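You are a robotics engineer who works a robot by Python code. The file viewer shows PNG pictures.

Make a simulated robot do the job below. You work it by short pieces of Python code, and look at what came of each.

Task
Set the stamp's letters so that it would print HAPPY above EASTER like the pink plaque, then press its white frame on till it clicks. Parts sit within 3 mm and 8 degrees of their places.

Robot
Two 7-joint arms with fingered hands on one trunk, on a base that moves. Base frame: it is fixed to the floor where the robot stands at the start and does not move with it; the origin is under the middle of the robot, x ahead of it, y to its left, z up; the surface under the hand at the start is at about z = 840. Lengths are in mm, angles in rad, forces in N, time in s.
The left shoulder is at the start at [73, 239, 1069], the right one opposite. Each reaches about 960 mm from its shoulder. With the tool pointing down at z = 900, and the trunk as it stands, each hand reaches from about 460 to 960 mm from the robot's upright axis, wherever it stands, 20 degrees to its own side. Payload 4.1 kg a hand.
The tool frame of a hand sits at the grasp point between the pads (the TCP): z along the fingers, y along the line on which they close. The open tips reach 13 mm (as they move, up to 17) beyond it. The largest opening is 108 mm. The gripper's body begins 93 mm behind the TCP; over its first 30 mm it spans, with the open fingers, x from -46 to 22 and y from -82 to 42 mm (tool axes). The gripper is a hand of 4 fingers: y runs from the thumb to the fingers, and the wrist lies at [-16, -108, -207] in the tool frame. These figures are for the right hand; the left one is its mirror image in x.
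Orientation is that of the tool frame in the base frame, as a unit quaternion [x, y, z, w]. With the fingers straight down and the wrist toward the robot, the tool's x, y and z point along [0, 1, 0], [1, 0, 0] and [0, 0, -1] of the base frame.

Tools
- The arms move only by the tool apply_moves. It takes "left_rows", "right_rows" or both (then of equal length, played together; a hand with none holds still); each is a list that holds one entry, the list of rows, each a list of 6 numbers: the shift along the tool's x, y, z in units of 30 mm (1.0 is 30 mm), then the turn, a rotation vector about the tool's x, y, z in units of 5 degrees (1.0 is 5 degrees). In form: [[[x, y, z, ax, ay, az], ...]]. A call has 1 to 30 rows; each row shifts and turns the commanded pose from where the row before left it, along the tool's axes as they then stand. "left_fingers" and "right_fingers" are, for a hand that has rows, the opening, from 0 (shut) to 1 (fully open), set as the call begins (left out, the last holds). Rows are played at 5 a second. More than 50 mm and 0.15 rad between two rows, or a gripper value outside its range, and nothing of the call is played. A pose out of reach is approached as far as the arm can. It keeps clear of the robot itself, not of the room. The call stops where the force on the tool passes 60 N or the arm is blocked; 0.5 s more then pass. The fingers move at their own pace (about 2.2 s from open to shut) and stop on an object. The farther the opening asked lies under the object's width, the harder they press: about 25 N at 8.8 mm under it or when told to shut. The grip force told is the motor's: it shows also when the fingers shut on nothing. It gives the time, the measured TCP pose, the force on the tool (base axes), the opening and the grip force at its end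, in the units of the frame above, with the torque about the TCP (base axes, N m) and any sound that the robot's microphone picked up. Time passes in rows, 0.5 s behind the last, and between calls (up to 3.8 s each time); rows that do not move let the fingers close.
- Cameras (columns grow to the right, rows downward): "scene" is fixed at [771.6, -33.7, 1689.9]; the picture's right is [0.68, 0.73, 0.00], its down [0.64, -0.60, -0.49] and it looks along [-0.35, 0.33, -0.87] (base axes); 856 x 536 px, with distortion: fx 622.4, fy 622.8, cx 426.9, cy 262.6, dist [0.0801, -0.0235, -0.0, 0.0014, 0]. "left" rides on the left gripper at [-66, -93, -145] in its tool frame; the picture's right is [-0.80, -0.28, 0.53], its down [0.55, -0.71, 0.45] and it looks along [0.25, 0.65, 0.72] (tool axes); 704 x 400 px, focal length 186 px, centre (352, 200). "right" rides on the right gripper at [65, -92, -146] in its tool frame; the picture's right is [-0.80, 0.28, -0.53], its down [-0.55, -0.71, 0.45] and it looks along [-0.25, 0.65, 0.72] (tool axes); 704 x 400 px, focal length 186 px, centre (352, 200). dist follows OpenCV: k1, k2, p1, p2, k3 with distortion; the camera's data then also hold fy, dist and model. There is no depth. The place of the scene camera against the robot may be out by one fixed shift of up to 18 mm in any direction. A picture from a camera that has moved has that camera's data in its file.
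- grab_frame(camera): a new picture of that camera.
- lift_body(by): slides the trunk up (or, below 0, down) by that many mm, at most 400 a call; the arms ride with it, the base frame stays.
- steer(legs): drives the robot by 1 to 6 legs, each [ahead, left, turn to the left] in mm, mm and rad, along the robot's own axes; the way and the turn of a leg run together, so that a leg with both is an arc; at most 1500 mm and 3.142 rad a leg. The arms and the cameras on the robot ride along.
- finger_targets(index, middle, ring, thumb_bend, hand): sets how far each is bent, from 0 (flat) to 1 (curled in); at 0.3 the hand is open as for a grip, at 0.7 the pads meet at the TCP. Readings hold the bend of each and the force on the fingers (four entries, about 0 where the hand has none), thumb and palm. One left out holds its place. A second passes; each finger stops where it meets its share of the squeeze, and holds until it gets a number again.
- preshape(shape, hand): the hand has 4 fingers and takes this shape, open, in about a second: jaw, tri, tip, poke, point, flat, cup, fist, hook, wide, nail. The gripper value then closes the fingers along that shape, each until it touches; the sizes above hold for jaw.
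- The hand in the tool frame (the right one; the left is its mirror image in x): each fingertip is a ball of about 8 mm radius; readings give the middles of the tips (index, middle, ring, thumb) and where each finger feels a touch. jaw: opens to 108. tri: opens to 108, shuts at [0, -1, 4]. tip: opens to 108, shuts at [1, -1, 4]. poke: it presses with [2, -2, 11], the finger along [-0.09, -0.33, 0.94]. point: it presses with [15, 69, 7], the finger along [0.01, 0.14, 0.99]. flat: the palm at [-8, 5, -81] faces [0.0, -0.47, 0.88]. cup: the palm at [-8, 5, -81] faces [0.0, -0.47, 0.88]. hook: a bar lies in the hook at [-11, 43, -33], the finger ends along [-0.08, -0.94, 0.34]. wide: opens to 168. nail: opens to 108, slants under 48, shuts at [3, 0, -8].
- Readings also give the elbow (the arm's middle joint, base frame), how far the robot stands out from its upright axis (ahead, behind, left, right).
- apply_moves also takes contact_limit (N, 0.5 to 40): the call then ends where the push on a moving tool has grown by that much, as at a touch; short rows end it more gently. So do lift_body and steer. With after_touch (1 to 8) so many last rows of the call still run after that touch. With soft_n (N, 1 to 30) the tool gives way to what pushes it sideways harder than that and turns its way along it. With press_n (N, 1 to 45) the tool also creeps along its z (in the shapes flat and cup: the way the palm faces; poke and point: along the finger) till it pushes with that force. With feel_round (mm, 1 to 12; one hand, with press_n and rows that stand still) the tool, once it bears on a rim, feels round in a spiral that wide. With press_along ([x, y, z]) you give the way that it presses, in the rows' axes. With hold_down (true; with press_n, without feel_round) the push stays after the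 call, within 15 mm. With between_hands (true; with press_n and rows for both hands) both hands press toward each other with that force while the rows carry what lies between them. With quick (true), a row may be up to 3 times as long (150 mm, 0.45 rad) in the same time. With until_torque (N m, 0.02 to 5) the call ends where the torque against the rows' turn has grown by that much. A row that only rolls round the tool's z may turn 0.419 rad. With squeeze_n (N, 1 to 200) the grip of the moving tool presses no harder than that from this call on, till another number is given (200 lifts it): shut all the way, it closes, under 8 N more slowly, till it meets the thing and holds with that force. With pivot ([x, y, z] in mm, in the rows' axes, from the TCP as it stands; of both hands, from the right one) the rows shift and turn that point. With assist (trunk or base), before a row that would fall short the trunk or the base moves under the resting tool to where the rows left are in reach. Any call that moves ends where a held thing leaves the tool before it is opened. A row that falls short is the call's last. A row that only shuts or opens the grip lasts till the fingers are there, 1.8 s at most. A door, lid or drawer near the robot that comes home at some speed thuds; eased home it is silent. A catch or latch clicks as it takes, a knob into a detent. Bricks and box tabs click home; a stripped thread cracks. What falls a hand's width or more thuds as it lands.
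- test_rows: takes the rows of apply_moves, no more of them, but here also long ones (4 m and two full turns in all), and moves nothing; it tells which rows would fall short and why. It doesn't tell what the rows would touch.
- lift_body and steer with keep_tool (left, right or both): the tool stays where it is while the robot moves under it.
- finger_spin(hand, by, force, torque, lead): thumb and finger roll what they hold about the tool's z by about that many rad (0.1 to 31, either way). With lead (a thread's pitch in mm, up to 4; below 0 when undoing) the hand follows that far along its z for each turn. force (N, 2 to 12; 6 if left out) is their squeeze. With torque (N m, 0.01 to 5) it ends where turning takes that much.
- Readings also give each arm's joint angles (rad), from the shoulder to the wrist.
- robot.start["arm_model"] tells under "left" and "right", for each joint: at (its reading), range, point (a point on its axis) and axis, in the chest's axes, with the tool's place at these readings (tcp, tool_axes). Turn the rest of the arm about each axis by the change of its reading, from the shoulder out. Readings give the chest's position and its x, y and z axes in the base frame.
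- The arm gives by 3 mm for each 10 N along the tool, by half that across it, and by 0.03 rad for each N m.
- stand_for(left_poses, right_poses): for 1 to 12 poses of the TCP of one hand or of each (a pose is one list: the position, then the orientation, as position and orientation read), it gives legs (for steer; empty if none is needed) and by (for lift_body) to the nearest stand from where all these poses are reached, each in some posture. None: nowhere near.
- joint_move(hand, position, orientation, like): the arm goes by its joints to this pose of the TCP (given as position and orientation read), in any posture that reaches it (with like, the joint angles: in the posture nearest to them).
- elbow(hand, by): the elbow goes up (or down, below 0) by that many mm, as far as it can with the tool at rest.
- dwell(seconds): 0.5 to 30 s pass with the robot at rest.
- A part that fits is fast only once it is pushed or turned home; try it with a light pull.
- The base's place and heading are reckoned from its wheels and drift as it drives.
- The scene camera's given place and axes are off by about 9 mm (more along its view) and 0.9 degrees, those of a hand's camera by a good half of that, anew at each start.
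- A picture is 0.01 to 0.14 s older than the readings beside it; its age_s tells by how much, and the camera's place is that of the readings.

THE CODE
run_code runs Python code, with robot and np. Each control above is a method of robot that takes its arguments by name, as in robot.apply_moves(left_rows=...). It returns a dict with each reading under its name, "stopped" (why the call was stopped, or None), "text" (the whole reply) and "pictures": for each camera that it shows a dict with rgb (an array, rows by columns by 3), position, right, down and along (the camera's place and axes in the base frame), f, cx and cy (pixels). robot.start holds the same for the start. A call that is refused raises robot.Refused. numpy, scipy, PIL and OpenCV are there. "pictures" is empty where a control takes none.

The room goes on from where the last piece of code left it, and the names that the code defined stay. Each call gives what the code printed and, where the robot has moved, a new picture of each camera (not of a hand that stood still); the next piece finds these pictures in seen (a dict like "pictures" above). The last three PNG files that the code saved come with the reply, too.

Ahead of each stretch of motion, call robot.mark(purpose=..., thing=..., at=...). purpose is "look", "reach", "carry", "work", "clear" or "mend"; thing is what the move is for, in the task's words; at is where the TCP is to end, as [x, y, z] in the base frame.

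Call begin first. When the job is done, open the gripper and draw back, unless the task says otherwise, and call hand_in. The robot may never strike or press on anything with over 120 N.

Request:
begin()

```text
The code runs in /workdir/runs/start0.
t: 0.0
left_position: [469.7, 485.1, 1103.6]
left_orientation: [0.707, 0.707, -0.001, 0.0]
left_ft_force: [0.3, -1.1, -0.2]
left_wrist_torque: [0.01, 0.0, 0.06]
left_gripper_width: 107.5
left_grip_force: 0.0
left_shape: jaw
left_bend: [0.3, 0.3, 0.3, 0.3]
left_finger forces: [0.0, 0.0, 0.0, 0.0, 0.0, 0.0]
left_fingertips: [[-9.5, 61.2, 3.7], [10.0, 62.0, 4.0], [27.7, 62.0, -0.2], [6.8, -61.0, 1.9]]
left_joint angles: [0.129, 1.616, 0.583, 2.157, 1.618, -1.611, 0.642]
left_elbow: [108.1, 619.5, 1107.9]
right_position: [629.3, 5.7, 1118.6]
right_orientation: [0.707, 0.707, -0.002, 0.0]
right_ft_force: [-0.1, 0.0, 0.7]
right_wrist_torque: [0.01, 0.03, 0.0]
right_gripper_width: 107.7
right_grip_force: 0.1
right_shape: jaw
right_bend: [0.3, 0.3, 0.3, 0.3]
right_finger forces: [0.0, 0.0, 0.1, 0.0, 0.1, 0.0]
right_fingertips: [[8.7, 61.6, 4.1], [-9.9, 61.7, 3.4], [-27.5, 62.1, 1.3], [-6.8, -61.2, 1.9]]
right_joint angles: [1.801, 0.693, -0.984, 1.457, -1.888, 1.71, -2.058]
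right_elbow: [443.2, -318.6, 1226.9]
trunk travel left (down, up): [-575.0, 365.0]
robot x, y, heading: [2.9, 2.2, 0.001]
stands out: [711.0, 289.0, 693.0, 394.0]
chest position: [3.4, 1.7, 1066.1]
chest axes: [[1.0, 0.0, -0.0035], [0.0, 1.0, -0.0018], [0.0035, 0.0018, 1.0]]
at 0 s; pictures: scene, right, left
```

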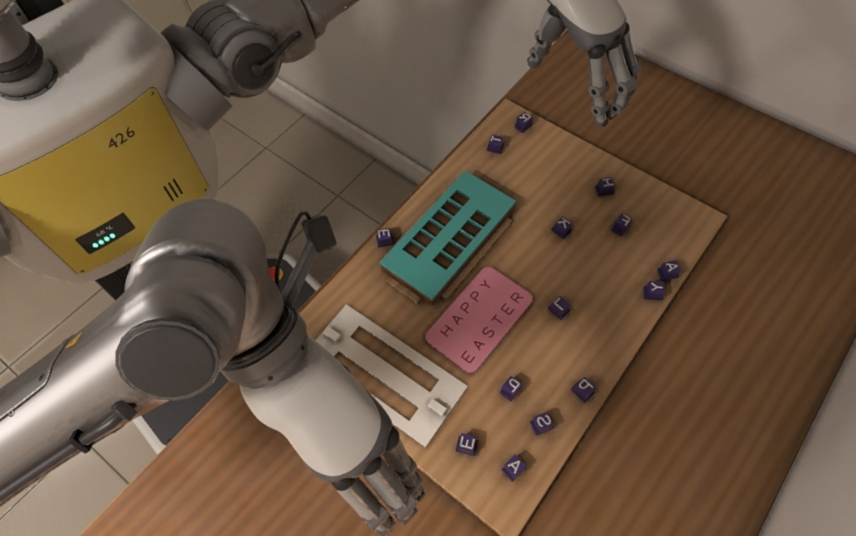

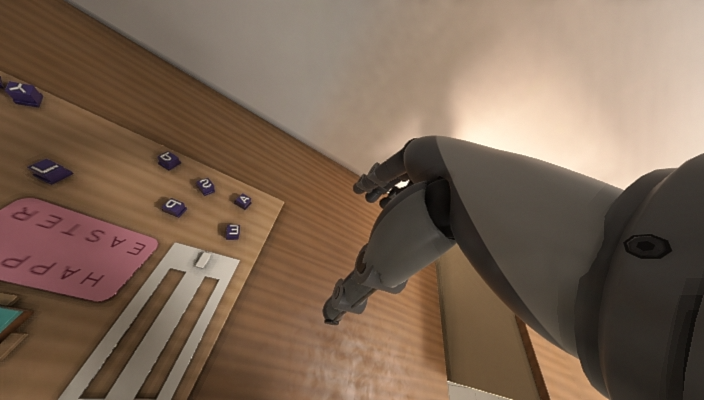

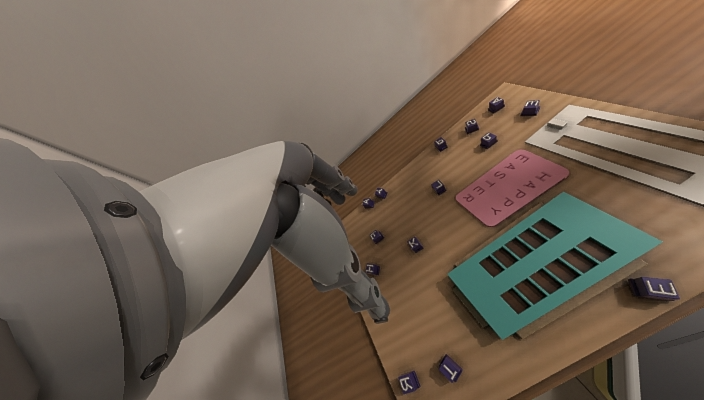

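```python
from PIL import Image
import cv2, os, pickle
print(os.getcwd())
st=robot.start
print(st.keys())
for k,v in st['pictures'].items():
    print(k,{a:(b if a!='rgb' else b.shape) for a,b in v.items()})
    Image.fromarray(v['rgb']).save(f'start_{k}_raw.png')
print(st['arm_model'])
def crop(img,box,s,name):
    im=Image.fromarray(img).crop(box); im=im.resize((im.width*s,im.height*s),Image.BICUBIC); im.save(name)
sc=st['pictures']['scene']['rgb']
crop(sc,(360,90,740,330),4,'a.png')
crop(sc,(300,260,640,536),4,'b.png')
crop(st['pictures']['left']['rgb'],(340,70,704,400),4,'c.png')
```

```text
/workdir/runs/start0
dict_keys(['stopped', 'text', 't', 'left_position', 'left_orientation', 'left_ft_force', 'left_wrist_torque', 'left_gripper_width', 'left_grip_force', 'left_shape', 'left_bend', 'left_finger forces', 'left_fingertips', 'left_joint angles', 'left_elbow', 'right_position', 'right_orientation', 'right_ft_force', 'right_wrist_torque', 'right_gripper_width', 'right_grip_force', 'right_shape', 'right_bend', 'right_finger forces', 'right_fingertips', 'right_joint angles', 'right_elbow', 'trunk travel left (down, up)', 'robot x, y, heading', 'stands out', 'chest position', 'chest axes', 'pictures', 'arm_model'])
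scene {'position': array([ 771.6,  -33.7, 1689.9]), 'right': array([0.6831, 0.7303, 0.    ]), 'down': array([ 0.6384, -0.5971, -0.4857]), 'along': array([-0.3547,  0.3318, -0.8741]), 'f': 622.4, 'cx': 426.9, 'cy': 262.6, 'fy': 622.8, 'dist': array([ 0.0801, -0.0235, -0.    ,  0.0014,  0.    ]), 'model': 'radial', 'age_s': 0.046, 'rgb': (536, 856, 3)}
right {'position': array([ 539.2,   72.4, 1266.1]), 'right': array([ 0.2833, -0.7967,  0.5339]), 'down': array([-0.7052, -0.5503, -0.447 ]), 'along': array([ 0.6499, -0.2499, -0.7178]), 'f': 185.8, 'cx': 352.0, 'cy': 200.0, 'age_s': 0.049, 'rgb': (400, 704, 3)}
left {'position': array([ 378.9,  418. , 1247.3]), 'right': array([-0.2841, -0.7981, -0.5313]), 'down': array([-0.7057,  0.5492, -0.4476]), 'along': array([ 0.6491,  0.2478, -0.7193]), 'f': 185.8, 'cx': 352.0, 'cy': 200.0, 'age_s': 0.03, 'rgb': (400, 704, 3)}
{'left': {'at': [0.12915, 1.61617, 0.58294, 2.1574, 1.61722, -1.61024, 0.64211], 'range': [[-1.15192, 2.96706], [-0.40143, 2.56563], [-2.56563, 2.56563], [0.03491, 2.51327], [-2.86234, 2.86234], [-2.00713, 2.00713], [-3.00197, 3.00197]], 'point': [[66.3, 163.7, 0.8], [69.1, 237.2, 1.2], [72.8, 351.9, 6.8], [105.3, 617.7, 40.6], [184.1, 579.5, 107.6], [352.6, 497.0, 247.0], [385.9, 497.2, 203.3]], 'axis': [[0.001, -0.9548, -0.2973], [0.9912, -0.0383, 0.1264], [-0.0323, -0.9983, -0.0494], [0.6526, 0.0164, -0.7575], [-0.6126, 0.5998, -0.5148], [-0.4757, -0.7999, -0.3658], [-0.6066, -0.0028, 0.795]], 'slides': [False, False, False, False, False, False, False], 'tcp': [462.1, 481.5, 40.7], 'tool_axes': [[-0.0005, 1.0, 0.0032], [1.0, 0.0005, 0.006], [0.006, 0.0032, -1.0]]}, 'right': {'at': [1.80066, 0.69342, -0.98384, 1.45735, -1.8888, 1.7099, -2.05722], 'range': [[-1.15192, 2.96706], [-0.40143, 2.56563], [-2.56563, 2.56563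], [0.03491, 2.51327], [-2.86234, 2.86234], [-2.00713, 2.00713], [-3.00197, 3.00197]], 'point': [[66.3, -167.6, 0.2], [87.4, -233.4, 25.7], [190.5, -268.4, 62.1], [437.1, -321.2, 158.3], [494.5, -241.6, 208.5], [512.4, -14.7, 262.0], [545.8, -14.6, 218.2]], 'axis': [[-0.001, -0.9559, 0.2938], [0.231, -0.286, -0.93], [0.8982, -0.3047, 0.3168], [-0.3995, -0.2651, 0.8776], [0.2839, 0.8745, 0.3933], [-0.7031, 0.4688, -0.5347], [0.6063, 0.0023, -0.7952]], 'slides': [False, False, False, False, False, False, False], 'tcp': [621.8, 2.0, 55.7], 'tool_axes': [[-0.0002, 1.0, 0.0028], [1.0, 0.0002, 0.0057], [0.0057, 0.0028, -1.0]]}}
at 0 s; pictures: a.png, b.png, c.png
```

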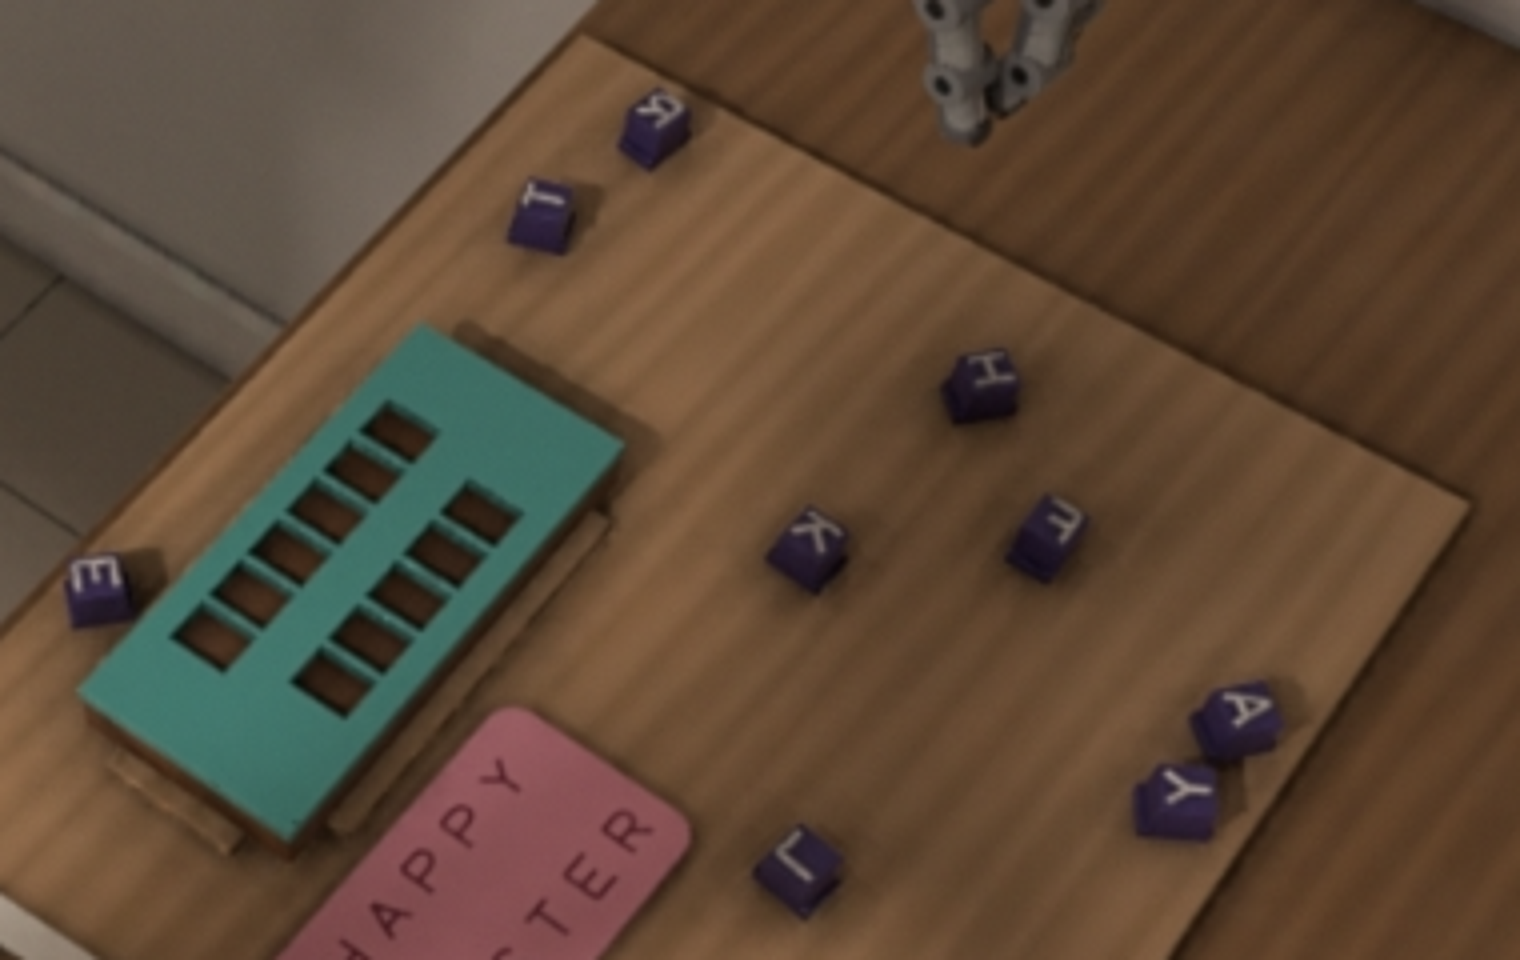

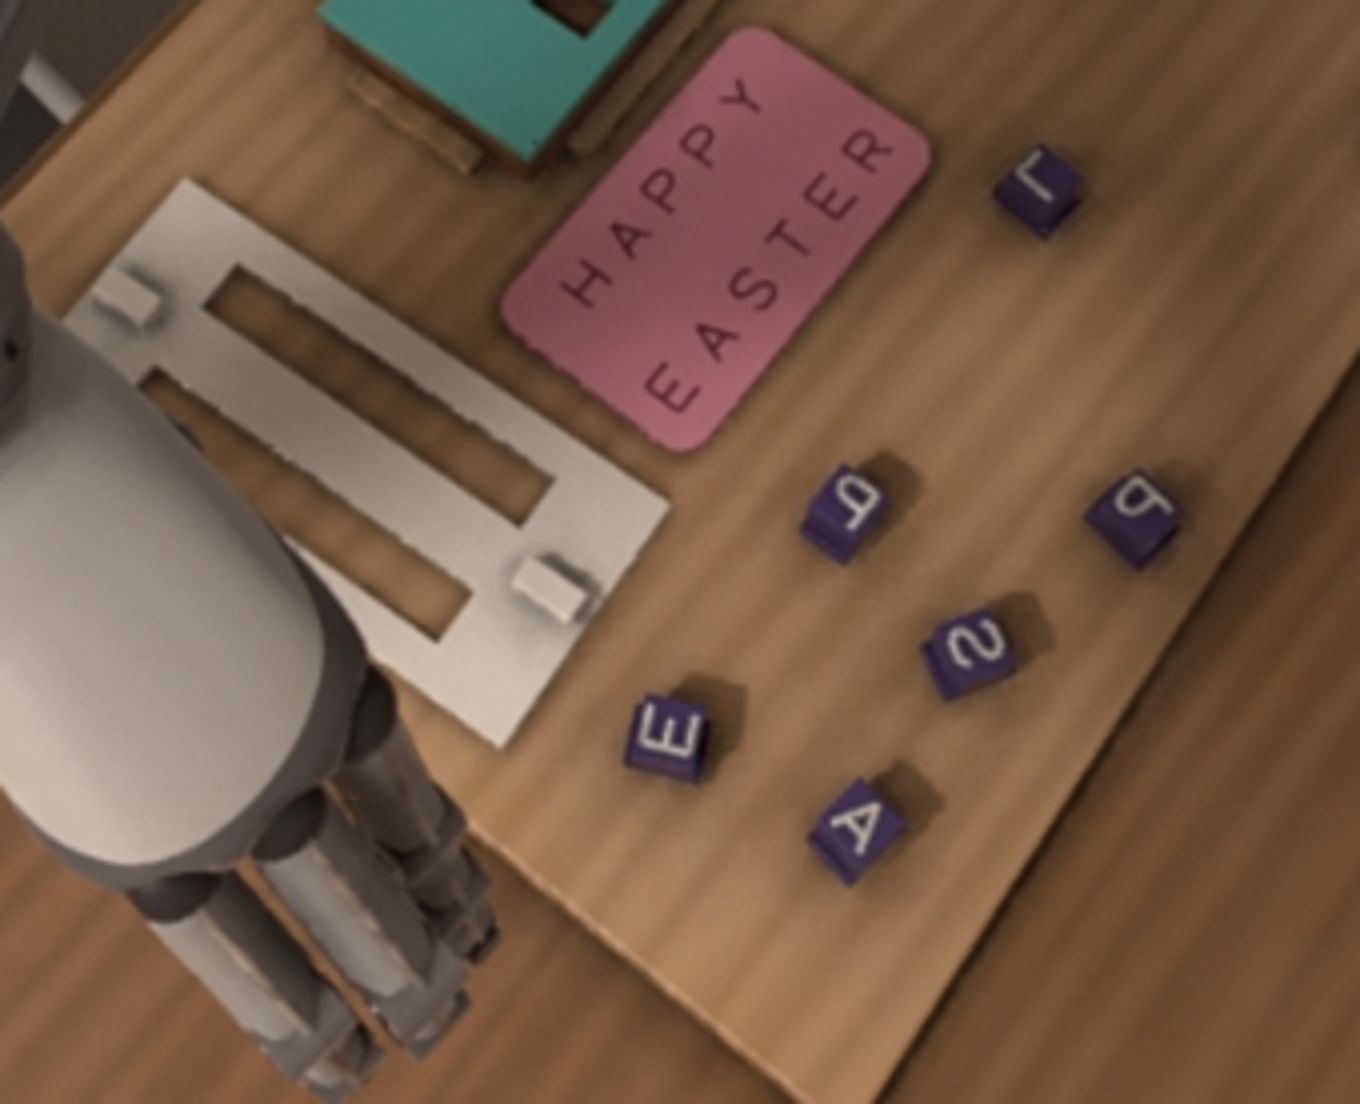

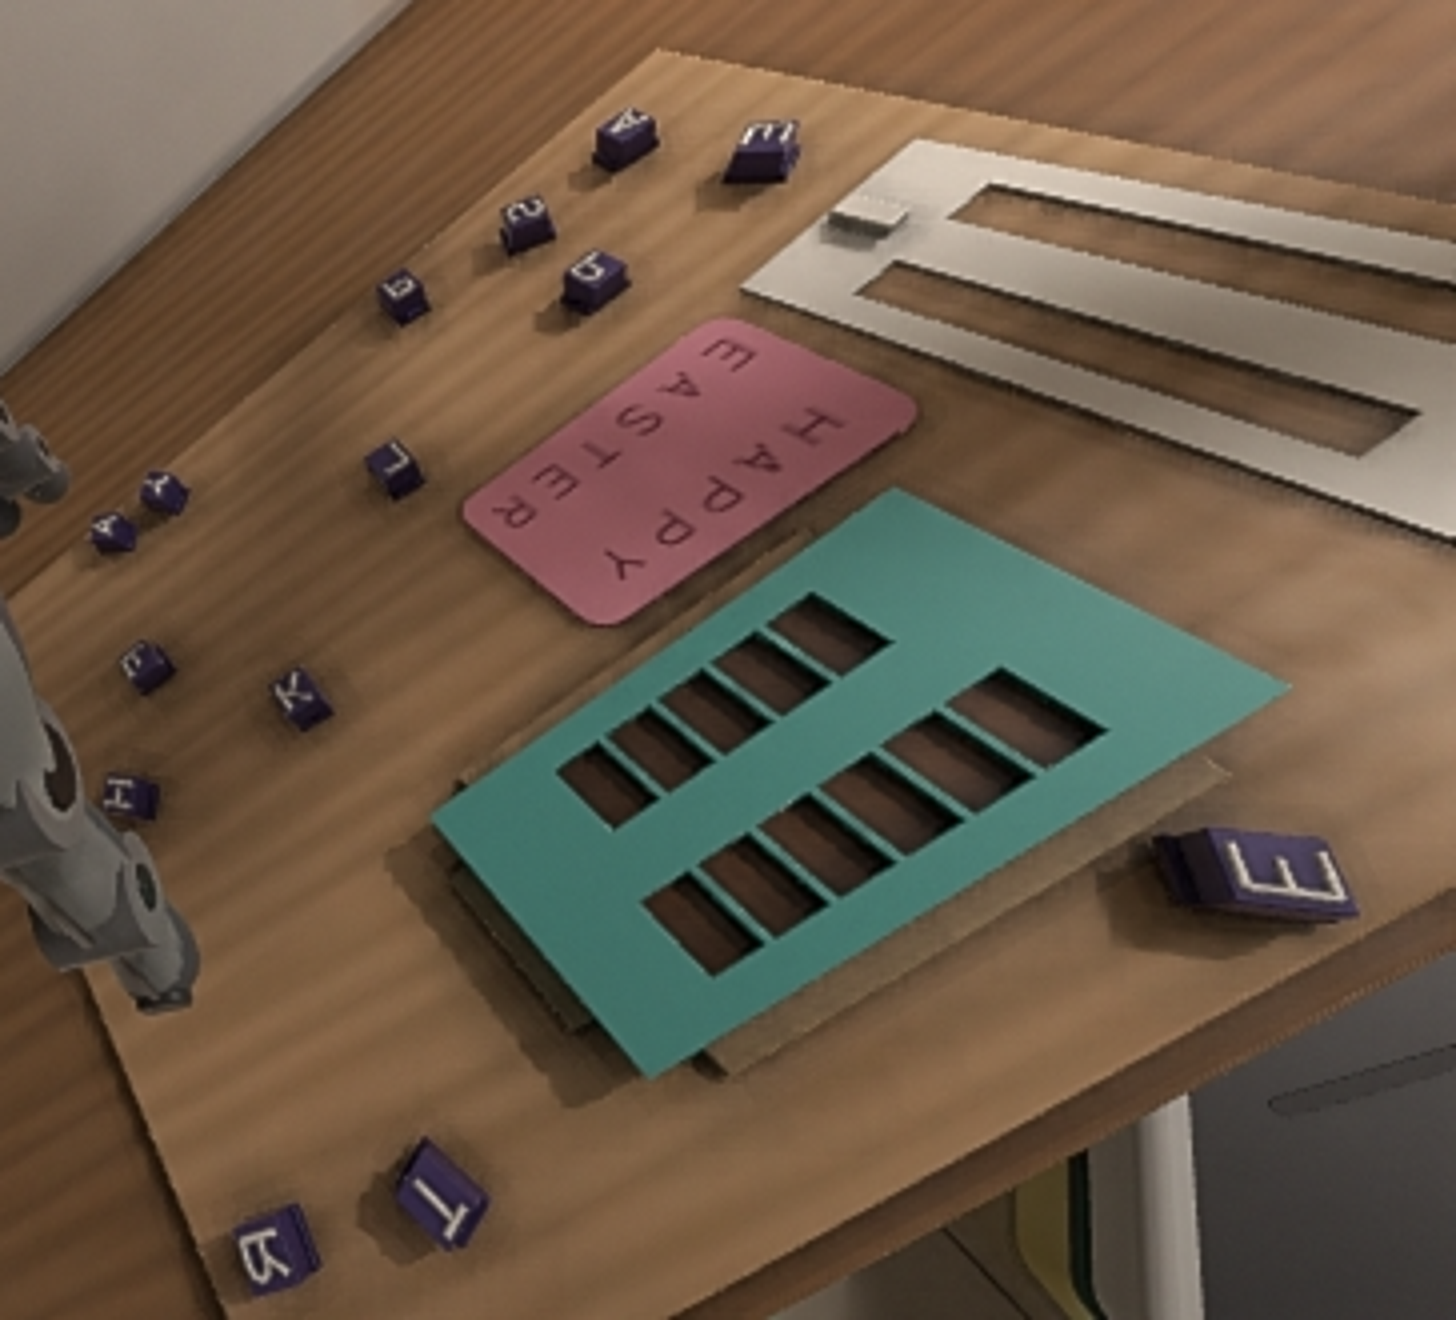

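```python
from scipy.spatial.transform import Rotation as Rot
from scipy.optimize import least_squares
def camR(c):
    R=np.array([c['right'],c['down'],c['along']],float)
    u,s,vt=np.linalg.svd(R); return u@vt
def proj(c,P):
    P=np.asarray(P,float); X=(P-np.asarray(c['position']))@camR(c).T
    x=X[...,0]/X[...,2]; y=X[...,1]/X[...,2]
    if 'dist' in c and c['dist'] is not None:
        k1,k2,p1,p2,k3=c['dist']; r2=x*x+y*y; d=1+k1*r2+k2*r2*r2+k3*r2**3
        x,y=x*d+2*p1*x*y+p2*(r2+2*x*x), y*d+p1*(r2+2*y*y)+2*p2*x*y
    return np.stack([c['f']*x+c['cx'],c.get('fy',c['f'])*y+c['cy']],-1)
def ray(c,uv):
    uv=np.asarray(uv,float)
    K=np.array([[c['f'],0,c['cx']],[0,c.get('fy',c['f']),c['cy']],[0,0,1]])
    d=np.array(c['dist'],float) if 'dist' in c else np.zeros(5)
    xy=cv2.undistortPoints(uv.reshape(-1,1,2),K,d).reshape(-1,2)
    v=np.c_[xy,np.ones(len(xy))]@camR(c); v/=np.linalg.norm(v,axis=1,keepdims=True)
    return v.reshape(uv.shape[:-1]+(3,))
def onz(c,uv,z):
    v=ray(c,uv); p=np.asarray(c['position']); t=(z-p[2])/v[...,2]
    return p+v*t[...,None]
def tri(obs):
    A=np.zeros((3,3));b=np.zeros(3)
    for c,uv in obs:
        v=ray(c,uv);M=np.eye(3)-np.outer(v,v);A+=M;b+=M@c['position']
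    P=np.linalg.solve(A,b)
    return P,[np.round(proj(c,P)-uv,1) for c,uv in obs]
def ortho(c,z,x0,x1,y0,y1,s=2):
    # picture: up = +x, left = +y
    xs=np.arange(x1,x0,-1/s); ys=np.arange(y1,y0,-1/s)
    X,Y=np.meshgrid(xs,ys,indexing='ij')
    uv=proj(c,np.stack([X,Y,np.full_like(X,z)],-1)).astype(np.float32)
    return cv2.remap(c['rgb'],uv[...,0],uv[...,1],cv2.INTER_CUBIC)
S0=st['pictures']['scene'];L0=st['pictures']['left'];R0=st['pictures']['right']
def A(x,y): return (360+x/4-.5,90+y/4-.5)
def B(x,y): return (300+x/4-.5,260+y/4-.5)
def C(x,y): return (340+x/4-.5,70+y/4-.5)
pts={'teal1':[(S0,A(422,323)),(L0,C(651,1079))],
'teal2':[(S0,A(626,442)),(L0,C(431,821))],
'teal3':[(S0,A(290,839)),(L0,C(895,487))],
'teal4':[(S0,A(77,692)),(L0,C(1292,686))],
'fr1':[(S0,B(671,505)),(L0,C(741,289)),(R0,(174,242))],
'fr2':[(S0,B(501,749)),(L0,C(917,139)),(R0,(240,259))],
'boardc':[(L0,C(659,48)),(R0,(284,202))]}
for k,o in pts.items(): print(k,*tri(o))
crop(R0['rgb'],(0,60,300,400),4,'a.png')
Image.fromarray(ortho(S0,850,300,800,-50,600,2)).save('b.png')
```

```text
teal1 [358.49933661 425.97107431 888.8340194 ] [array([-4.7, -0.8]), array([-7.2, -4.2])]
teal2 [452.98577    442.73590076 885.00090445] [array([-5.7,  0.5]), array([-5.7, -1.9])]
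teal3 [486.04223017 231.88972908 883.47442017] [array([-5.9, -1.3]), array([-8.3, -1. ])]
teal4 [388.99450315 217.26655486 884.61952712] [array([-4.5, -1.9]), array([-11.7,  -2.6])]
fr1 [605.23005007 186.06239748 862.6622881 ] [array([-6.1, -3. ]), array([-7.7, -0.1]), array([2.5, 1.5])]
fr2 [625.33079006  88.23768289 860.89186776] [array([-6.1, -2.7]), array([-8.9,  0.8]), array([1.2, 1.5])]
boardc [767.22586765  85.60076424 865.82652614] [array([-2.6, -1.1]), array([-0.6,  2.7])]
at 0 s; pictures: a.png, b.png
```

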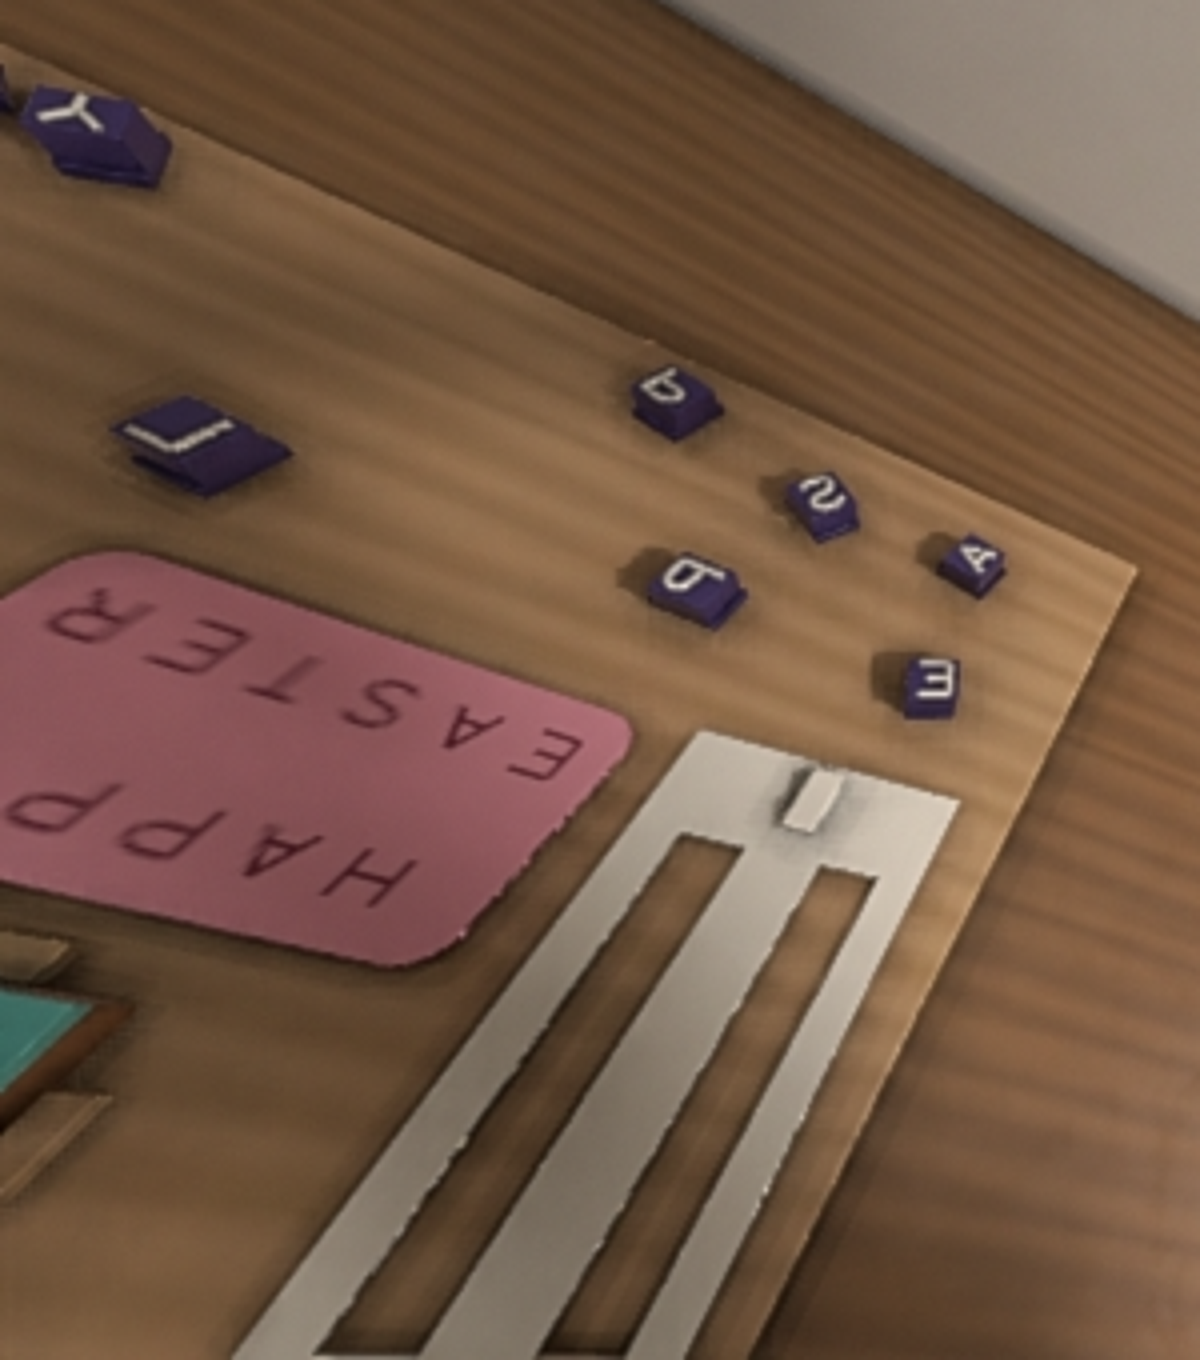

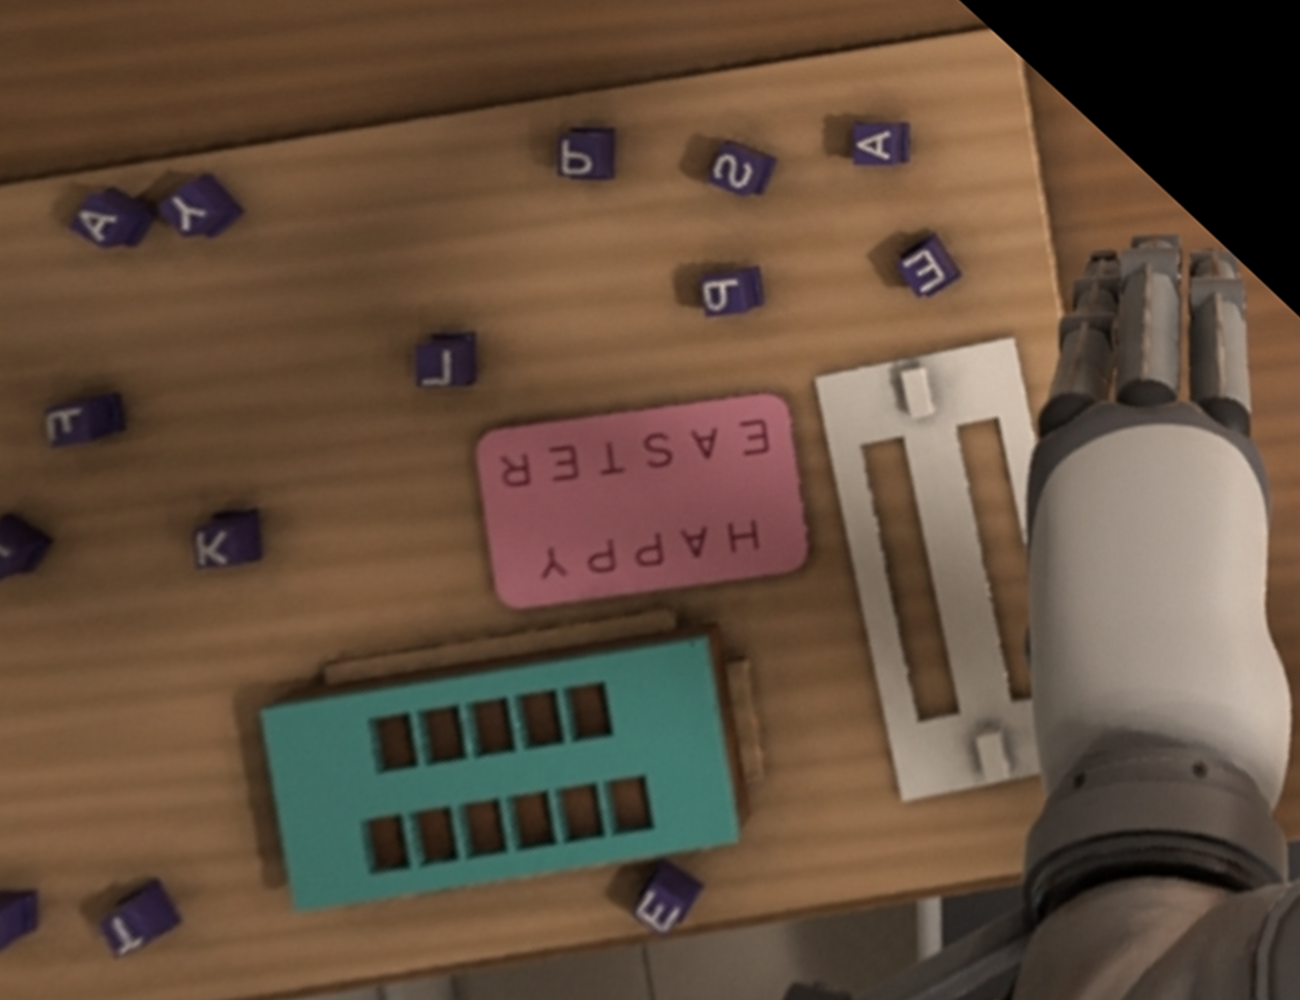

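```python
from PIL import ImageDraw
Ls={'R':(523,122),'T':(495,143),'E1':(385,237),'H':(605,186),'K':(562,227),'F':(622,224),'A1':(669,270),'Y':(654,290),'L':(559,307),'P1':(511,388),'P2':(583,389),'S':(542,423),'A2':(514,467),'E2':(467,443)}
def sheet(img,d,r,s,name,nc=5,gam=0.7):
    n=len(d); W=2*r*s
    out=Image.new('RGB',(nc*W,((n+nc-1)//nc)*W))
    im=Image.fromarray((255*(img/255.)**gam).astype(np.uint8))
    for i,(k,(u,v)) in enumerate(d.items()):
        u=int(round(u));v=int(round(v))
        t=im.crop((u-r,v-r,u+r,v+r)).resize((W,W),Image.LANCZOS)
        ImageDraw.Draw(t).text((4,4),f'{k} {u-r},{v-r}',fill=(255,255,0))
        out.paste(t,((i%nc)*W,(i//nc)*W))
    out.save(name)
def avg(cam,n=6):
    fs=[robot.grab_frame(camera=cam)['pictures'][cam] for i in range(n)]
    c=dict(fs[-1]); c['rgb']=np.mean([f['rgb'].astype(np.float32) for f in fs],0).round().astype(np.uint8); return c
import time
t=time.time()
r=robot.grab_frame(camera='scene'); print(r.keys(), r['text'][:300])
S1=avg('scene');L1=avg('left');R1=avg('right')
print(time.time()-t)
print(L1['position'],R1['position'])
sheet(S1['rgb'],Ls,16,10,'a.png')
LL={'R':(409,383),'T':(450,368),'E1':(654,289),'H':(372,269),'K':(415,244),'F':(377,236),'A1':(368,203),'Y':(381,193),'L':(438,187),'P1':(488,140),'P2':(440,144),'S':(471,126),'A2':(496,104),'E2':(530,107)}
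sheet(L1['rgb'],LL,16,10,'b.png')
RL={'Y':(24,94),'L':(50,171),'P1':(174,207),'P2':(169,160),'S':(205,186),'A2':(242,201),'E2':(232,231),'knob':(202,260)}
sheet(R1['rgb'],RL,24,8,'c.png',4)
```

```text
dict_keys(['stopped', 'text', 'taken', 'pictures']) taken
14.884132862091064
[ 378.9  418.  1247.3] [ 539.2   72.4 1266.1]
at 0 s; pictures: a.png, b.png, c.png
```

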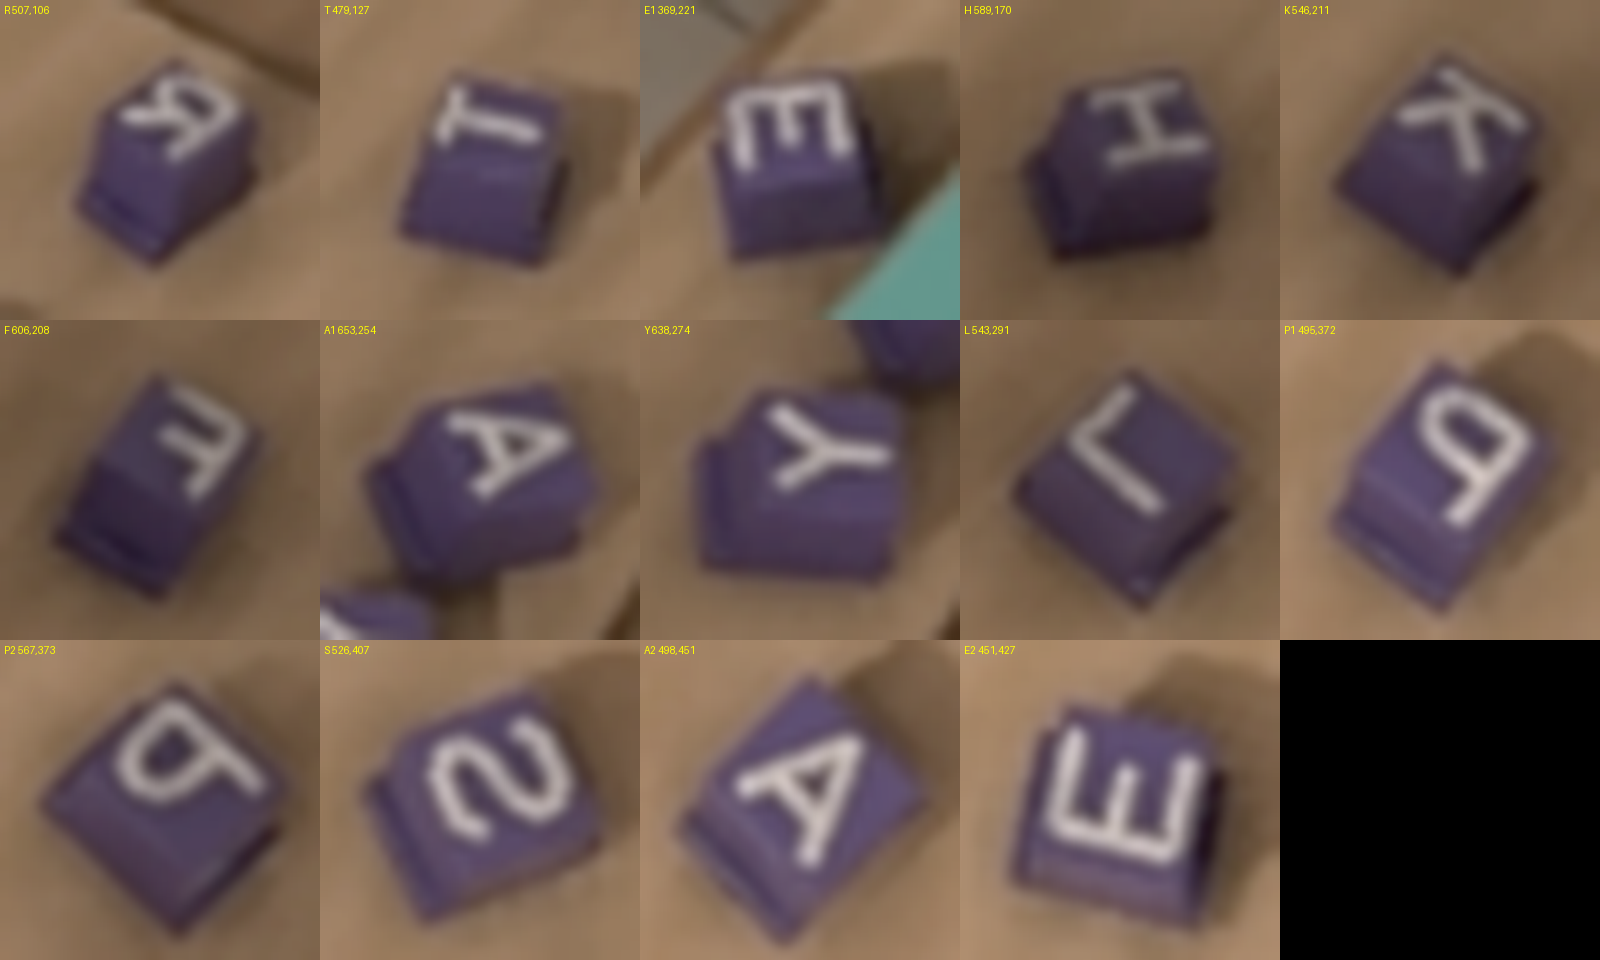

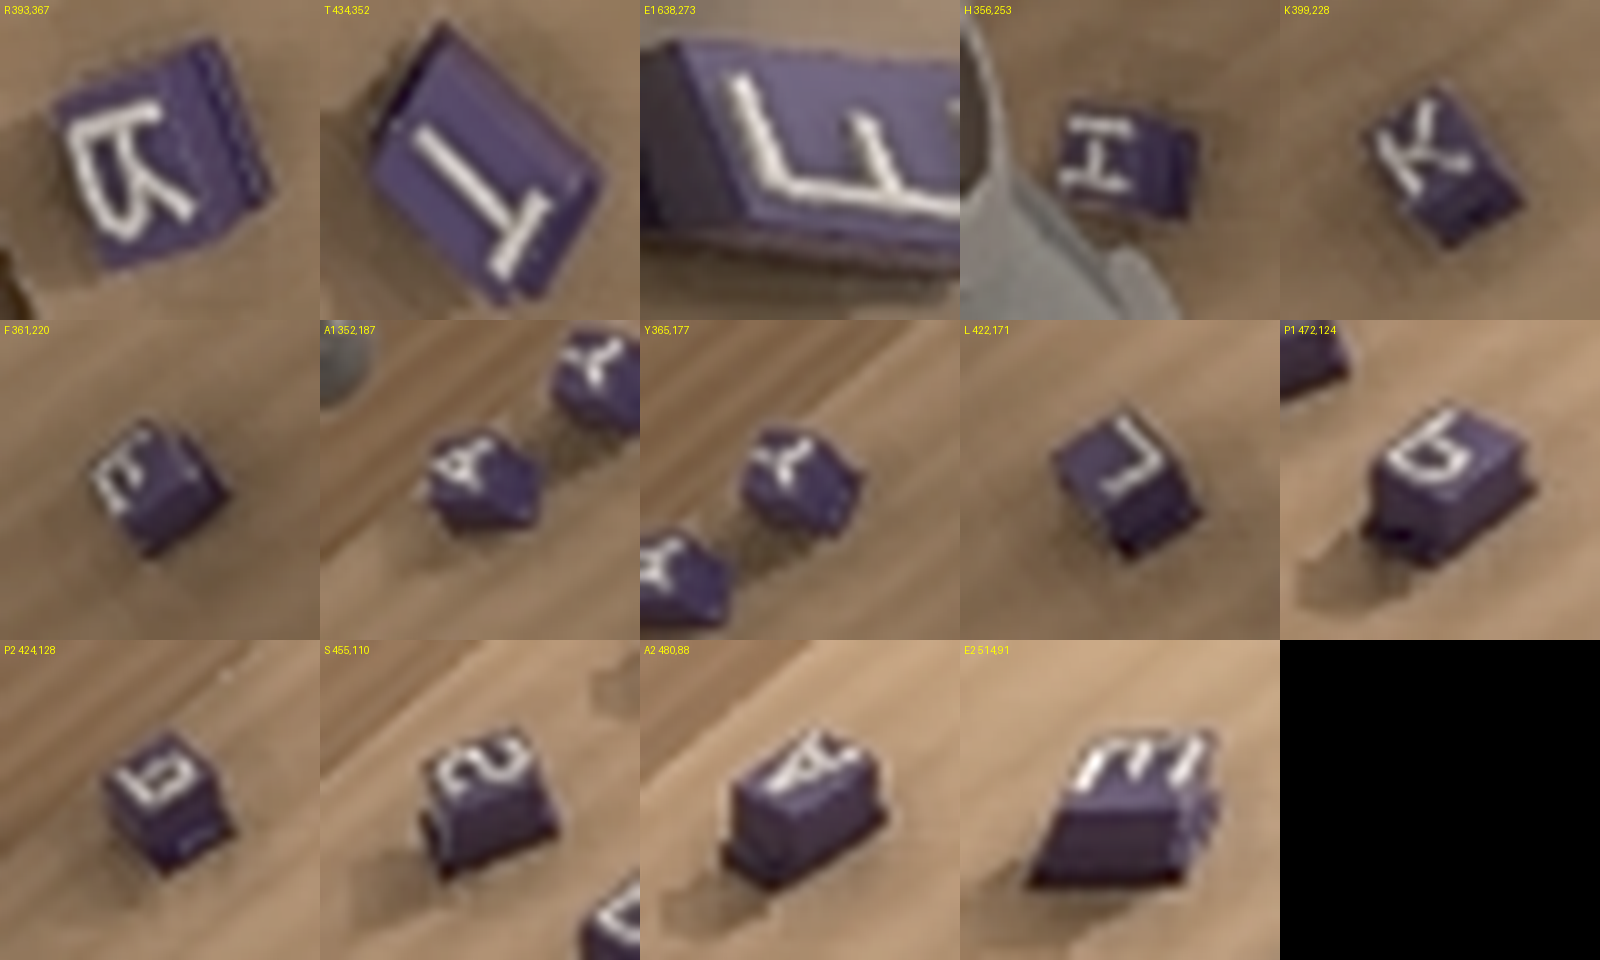

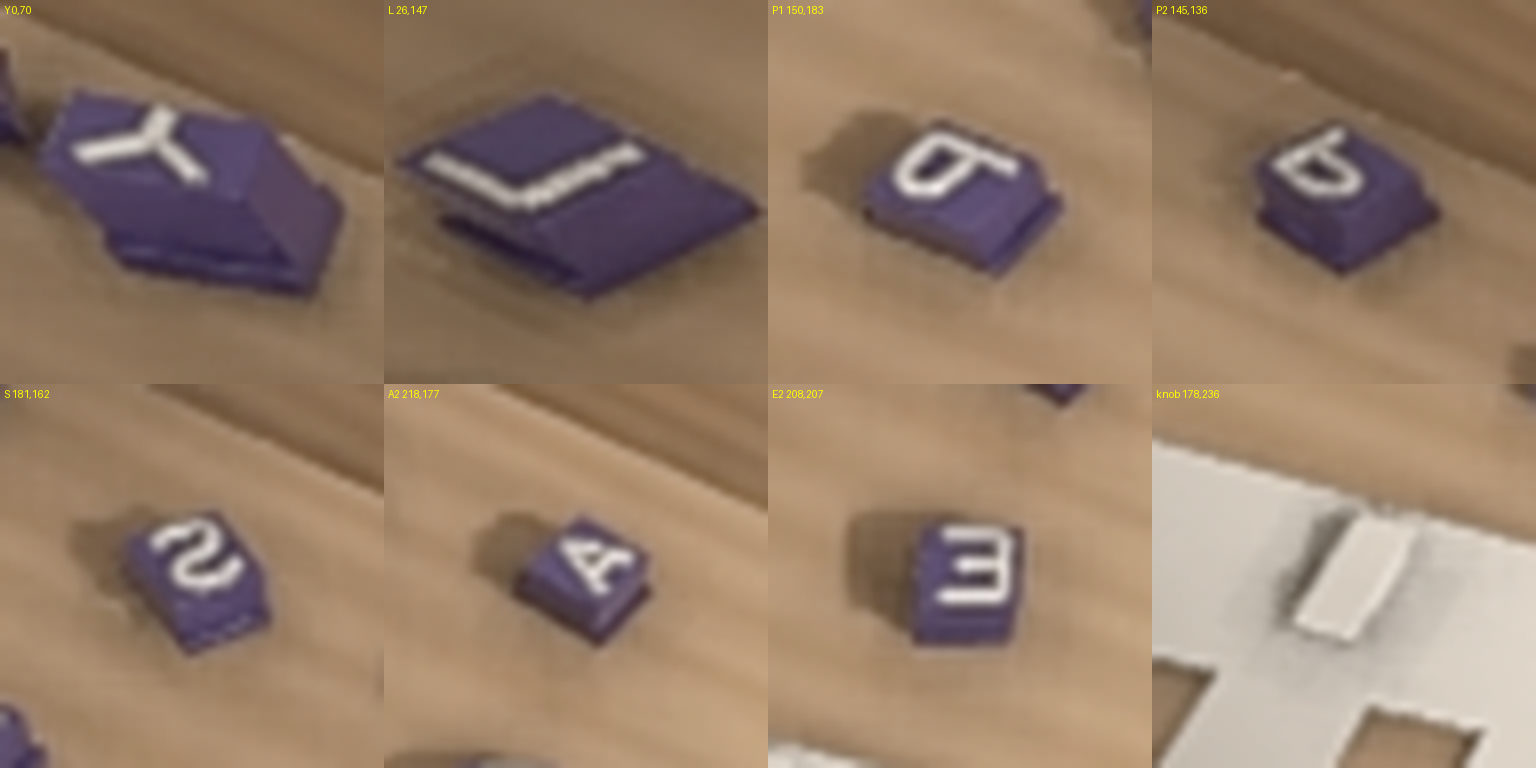

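```python
def zoom(c,box,s,name,pts=None,lines=None,gam=0.75,grid=10):
    img=c['rgb'] if isinstance(c,dict) else c
    im=Image.fromarray((255*(img/255.)**gam).astype(np.uint8)).crop(box)
    im=im.resize((im.width*s,im.height*s),Image.BICUBIC); d=ImageDraw.Draw(im)
    T=lambda p:((p[0]-box[0]+.5)*s,(p[1]-box[1]+.5)*s)
    if grid:
        for u in range(-(-box[0]//grid)*grid,box[2],grid):
            x=T((u,0))[0]; d.line([(x,0),(x,6)],fill=(255,255,0)); d.text((x+2,6),str(u),fill=(255,255,0))
        for v in range(-(-box[1]//grid)*grid,box[3],grid):
            y=T((0,v))[1]; d.line([(0,y),(6,y)],fill=(255,255,0)); d.text((8,y-5),str(v),fill=(255,255,0))
    if pts is not None:
        for p in pts:
            x,y=T(p); d.line([(x-4,y),(x+4,y)],fill=(255,0,0)); d.line([(x,y-4),(x,y+4)],fill=(255,0,0))
    if lines is not None:
        for l in lines: d.line([T(p) for p in l],fill=(255,40,40))
    if name: im.save(name)
    return im
def Rz_(x,y): return (x/4-.5,60+y/4-.5)
def sS(k,x,y):
    i=list(Ls).index(k); u,v=Ls[k]; return (u-16+(x-(i%5)*320)/10-.5, v-16+(y-(i//5)*320)/10-.5)
def sL(k,x,y):
    i=list(LL).index(k); u,v=LL[k]; return (u-16+(x-(i%5)*320)/10-.5, v-16+(y-(i//5)*320)/10-.5)
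def sR(k,x,y):
    i=list(RL).index(k); u,v=RL[k]; return (u-24+(x-(i%4)*384)/8-.5, v-24+(y-(i//4)*384)/8-.5)
obs={ # name: plane, {cam:uv}
't1':('s',{'S':A(422,323),'L':C(651,1079)}),'t2':('s',{'S':A(626,442),'L':C(431,821)}),
't3':('s',{'S':A(290,839),'L':C(895,487),'R':Rz_(94,1003)}),'t4':('s',{'S':A(77,692),'L':C(1292,686)}),
'p1':('s',{'S':A(388,400),'L':C(715,976)}),'p2':('s',{'S':A(440,434),'L':C(640,903)}),
'p3':('s',{'S':A(170,637),'L':C(1109,731)}),'p4':('s',{'S':A(222,672),'L':C(1002,667)}),
'p5':('s',{'S':A(470,480),'L':C(614,830)}),'p6':('s',{'S':A(523,515),'L':C(555,772)}),
'p7':('s',{'S':A(290,682),'L':C(895,642)}),'p8':('s',{'S':A(346,718),'L':C(813,592)}),
'f1':('f',{'S':B(671,505),'L':C(741,289),'R':Rz_(702,729)}),'f2':('f',{'S':B(501,749),'L':C(917,139),'R':Rz_(961,801)}),
'w1':('f',{'S':B(555,479),'L':C(855,293),'R':Rz_(680,833)}),'w2':('f',{'S':B(521,527),'L':C(895,259),'R':Rz_(745,847)}),
'w3':('f',{'S':B(473,593),'L':C(947,218),'R':Rz_(820,865)}),'w4':('f',{'S':B(439,641),'L':C(989,183),'R':Rz_(879,877)}),
'w5':('f',{'S':B(237,263),'L':C(1364,456),'R':Rz_(314,1355)}),'w6':('f',{'S':B(203,307),'L':C(1422,412)}),
'bc':('b',{'L':C(659,48),'R':Rz_(1138,571)}),
'gR':('l',{'S':sS('R',173,153),'L':sL('R',155,110)}),
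'gT':('l',{'S':sS('T',537,135),'L':sL('T',422,135)}),
'gH':('l',{'S':sS('H',1147,123),'L':sL('H',1097,152)}),
'gK':('l',{'S':sS('K',1520,125),'L':sL('K',1383,147)}),
'gY':('l',{'S':sS('Y',828,453),'L':sL('Y',792,460),'R':sR('Y',153,140)}),
'gL':('l',{'S':sS('L',1078,440),'L':sL('L',1155,463),'R':sR('L',520,198)}),
'gP1':('l',{'S':sS('P1',1457,518),'L':sL('P1',1450,415),'R':sR('P1',1012,167)}),
'gP2':('l',{'S':sS('P2',257,787),'L':sL('P2',124,770),'R':sR('P2',1338,135)}),
'gS':('l',{'S':sS('S',500,779),'L':sL('S',486,766),'R':sR('S',197,556)}),
'gA2':('l',{'S':sS('A2',855,743),'L':sL('A2',777,783),'R':sR('A2',568,543)}),
'gE1':('l',{'S':sS('E1',832,92),'L':sL('E1',772,182)}),
}
def adjcam(c,d):
    # d: shift (camera axes, mm), turn (camera axes, rad)
    R=camR(c); c2=dict(c); c2['position']=np.asarray(c['position'])+R.T@d[:3]
    R2=Rot.from_rotvec(d[3:6]).as_matrix().T@R
    c2['right'],c2['down'],c2['along']=R2; return c2
cams0={'S':S1,'L':L1,'R':R1}
zs0={'s':880,'f':855,'b':850,'l':870}
names=list(obs)
x0=np.r_[np.zeros(18),[880,855,850,870],np.concatenate([onz(cams0['L'],obs[n][1]['L'],zs0[obs[n][0]])[:2] for n in names])]
def res(x,show=False):
    cs={k:adjcam(cams0[k],x[6*i:6*i+6]) for i,k in enumerate('SLR')}
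    z=dict(zip('sfbl',x[18:22])); r=[]
    for j,n in enumerate(names):
        P=np.r_[x[22+2*j:24+2*j],z[obs[n][0]]]
        e=[proj(cs[k],P)-uv for k,uv in obs[n][1].items()]
        r+=list(np.concatenate(e)/0.4)
        if show: print(n,P.round(1),np.round(e,1).tolist())
    r+=list(x[0:3]/[8,8,12])+list(x[3:6]/0.011)+list(x[6:9]/3)+list(x[9:12]/0.006)+list(x[12:15]/3)+list(x[15:18]/0.006)
    return np.array(r)
o=least_squares(res,x0,loss='soft_l1',x_scale=np.r_[np.tile([1,1,1,.002,.002,.002],3),np.ones(len(x0)-18)]);res(o.x,True)
print(o.x[:18].reshape(3,6).round(4),o.x[18:22])
ba0=o.x.copy()
```

```text
t1 [355.5 427.  889.3] [[-0.4, 0.1], [-0.2, 0.0]]
t2 [450.7 442.4 889.3] [[-0.4, -0.0], [-0.3, -0.1]]
t3 [484.1 231.3 889.3] [[-0.2, 0.4], [0.1, -1.1], [-0.4, -0.4]]
t4 [386.9 218.2 889.3] [[0.5, -0.2], [0.2, -0.2]]
p1 [373.3 391.2 889.3] [[-0.0, 0.2], [-0.1, 0.1]]
p2 [398.7 395.3 889.3] [[0.5, -0.3], [0.4, -0.1]]
p3 [393.  257.3 889.3] [[-0.2, 0.1], [-0.1, 0.1]]
p4 [418.3 261.  889.3] [[0.3, 0.5], [0.1, 0.3]]
p5 [421.5 387.3 889.3] [[-0.0, -0.0], [-0.0, -0.0]]
p6 [446.8 390.7 889.3] [[0.3, -0.2], [0.3, -0.1]]
p7 [437.7 275.5 889.3] [[-0.4, 0.2], [-0.2, 0.2]]
p8 [463.1 279.8 889.3] [[-0.2, 0.4], [-0.2, 0.4]]
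f1 [602.  184.  867.3] [[-0.0, -0.0], [-0.2, -0.6], [-0.1, 0.2]]
f2 [620.5  87.8 867.3] [[0.1, -0.1], [0.1, -0.4], [-0.1, -0.0]]
w1 [568.6 162.5 867.3] [[0.2, -0.2], [0.2, 0.1], [0.2, 0.0]]
w2 [572.8 142.2 867.3] [[0.0, 0.2], [0.1, 0.3], [-0.0, -0.0]]
w3 [577.6 116.3 867.3] [[0.4, -0.5], [0.3, -0.2], [0.2, -0.0]]
w4 [581.8  96.2 867.3] [[-0.1, 0.4], [-0.1, 0.0], [-0.4, 0.0]]
w5 [432.5 136.3 867.3] [[-0.2, -0.4], [-0.1, 0.4], [0.3, -0.0]]
w6 [437.2 116.3 867.3] [[-0.4, -0.1], [-0.1, -0.0]]
bc [771.1  85.3 862.7] [[0.3, 0.2], [0.1, -0.3]]
gR [350.6 572.4 886.1] [[0.3, 0.0], [0.2, 0.1]]
gT [350.8 514.3 886.1] [[-0.2, -0.0], [-0.1, -0.0]]
gH [525.6 571.  886.1] [[0.2, 0.0], [0.2, 0.1]]
gK [533.8 471.1 886.1] [[-0.1, -0.4], [-0.1, -0.9]]
gY [688.1 474.  886.1] [[-0.1, 0.2], [-0.8, 0.1], [-0.0, 0.1]]
gL [606.  353.3 886.1] [[0.2, 0.1], [0.2, -0.1], [-0.1, 0.1]]
gP1 [651.6 216.4 886.1] [[0.3, -0.2], [0.1, -0.1], [0.1, 0.2]]
gP2 [718.7 295.2 886.1] [[-0.1, -0.2], [-0.3, 0.2], [0.4, -0.0]]
gS [704.1 216.6 886.1] [[-0.1, -0.1], [-0.2, -0.0], [0.1, 0.0]]
gA2 [716.1 156.9 886.1] [[-0.1, 0.3], [-0.3, 0.4], [-0.2, 0.2]]
gE1 [351.7 266.5 886.1] [[0.3, -0.3], [0.1, -0.2]]
[[-9.0510e-01  1.6661e+00  9.6376e+00  7.9000e-03 -9.1000e-03  1.5400e-02]
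 [-6.6357e+00 -1.4552e+00 -1.4139e+00  5.0000e-04 -5.8000e-03 -6.0000e-04]
 [-6.7960e-01  3.2941e+00  1.7635e+00 -2.7000e-03 -2.0000e-04 -4.5000e-03]] [889.30534505 867.3133188  862.73584586 886.10805758]
at 0 s; pictures: none, as the robot has not moved
```

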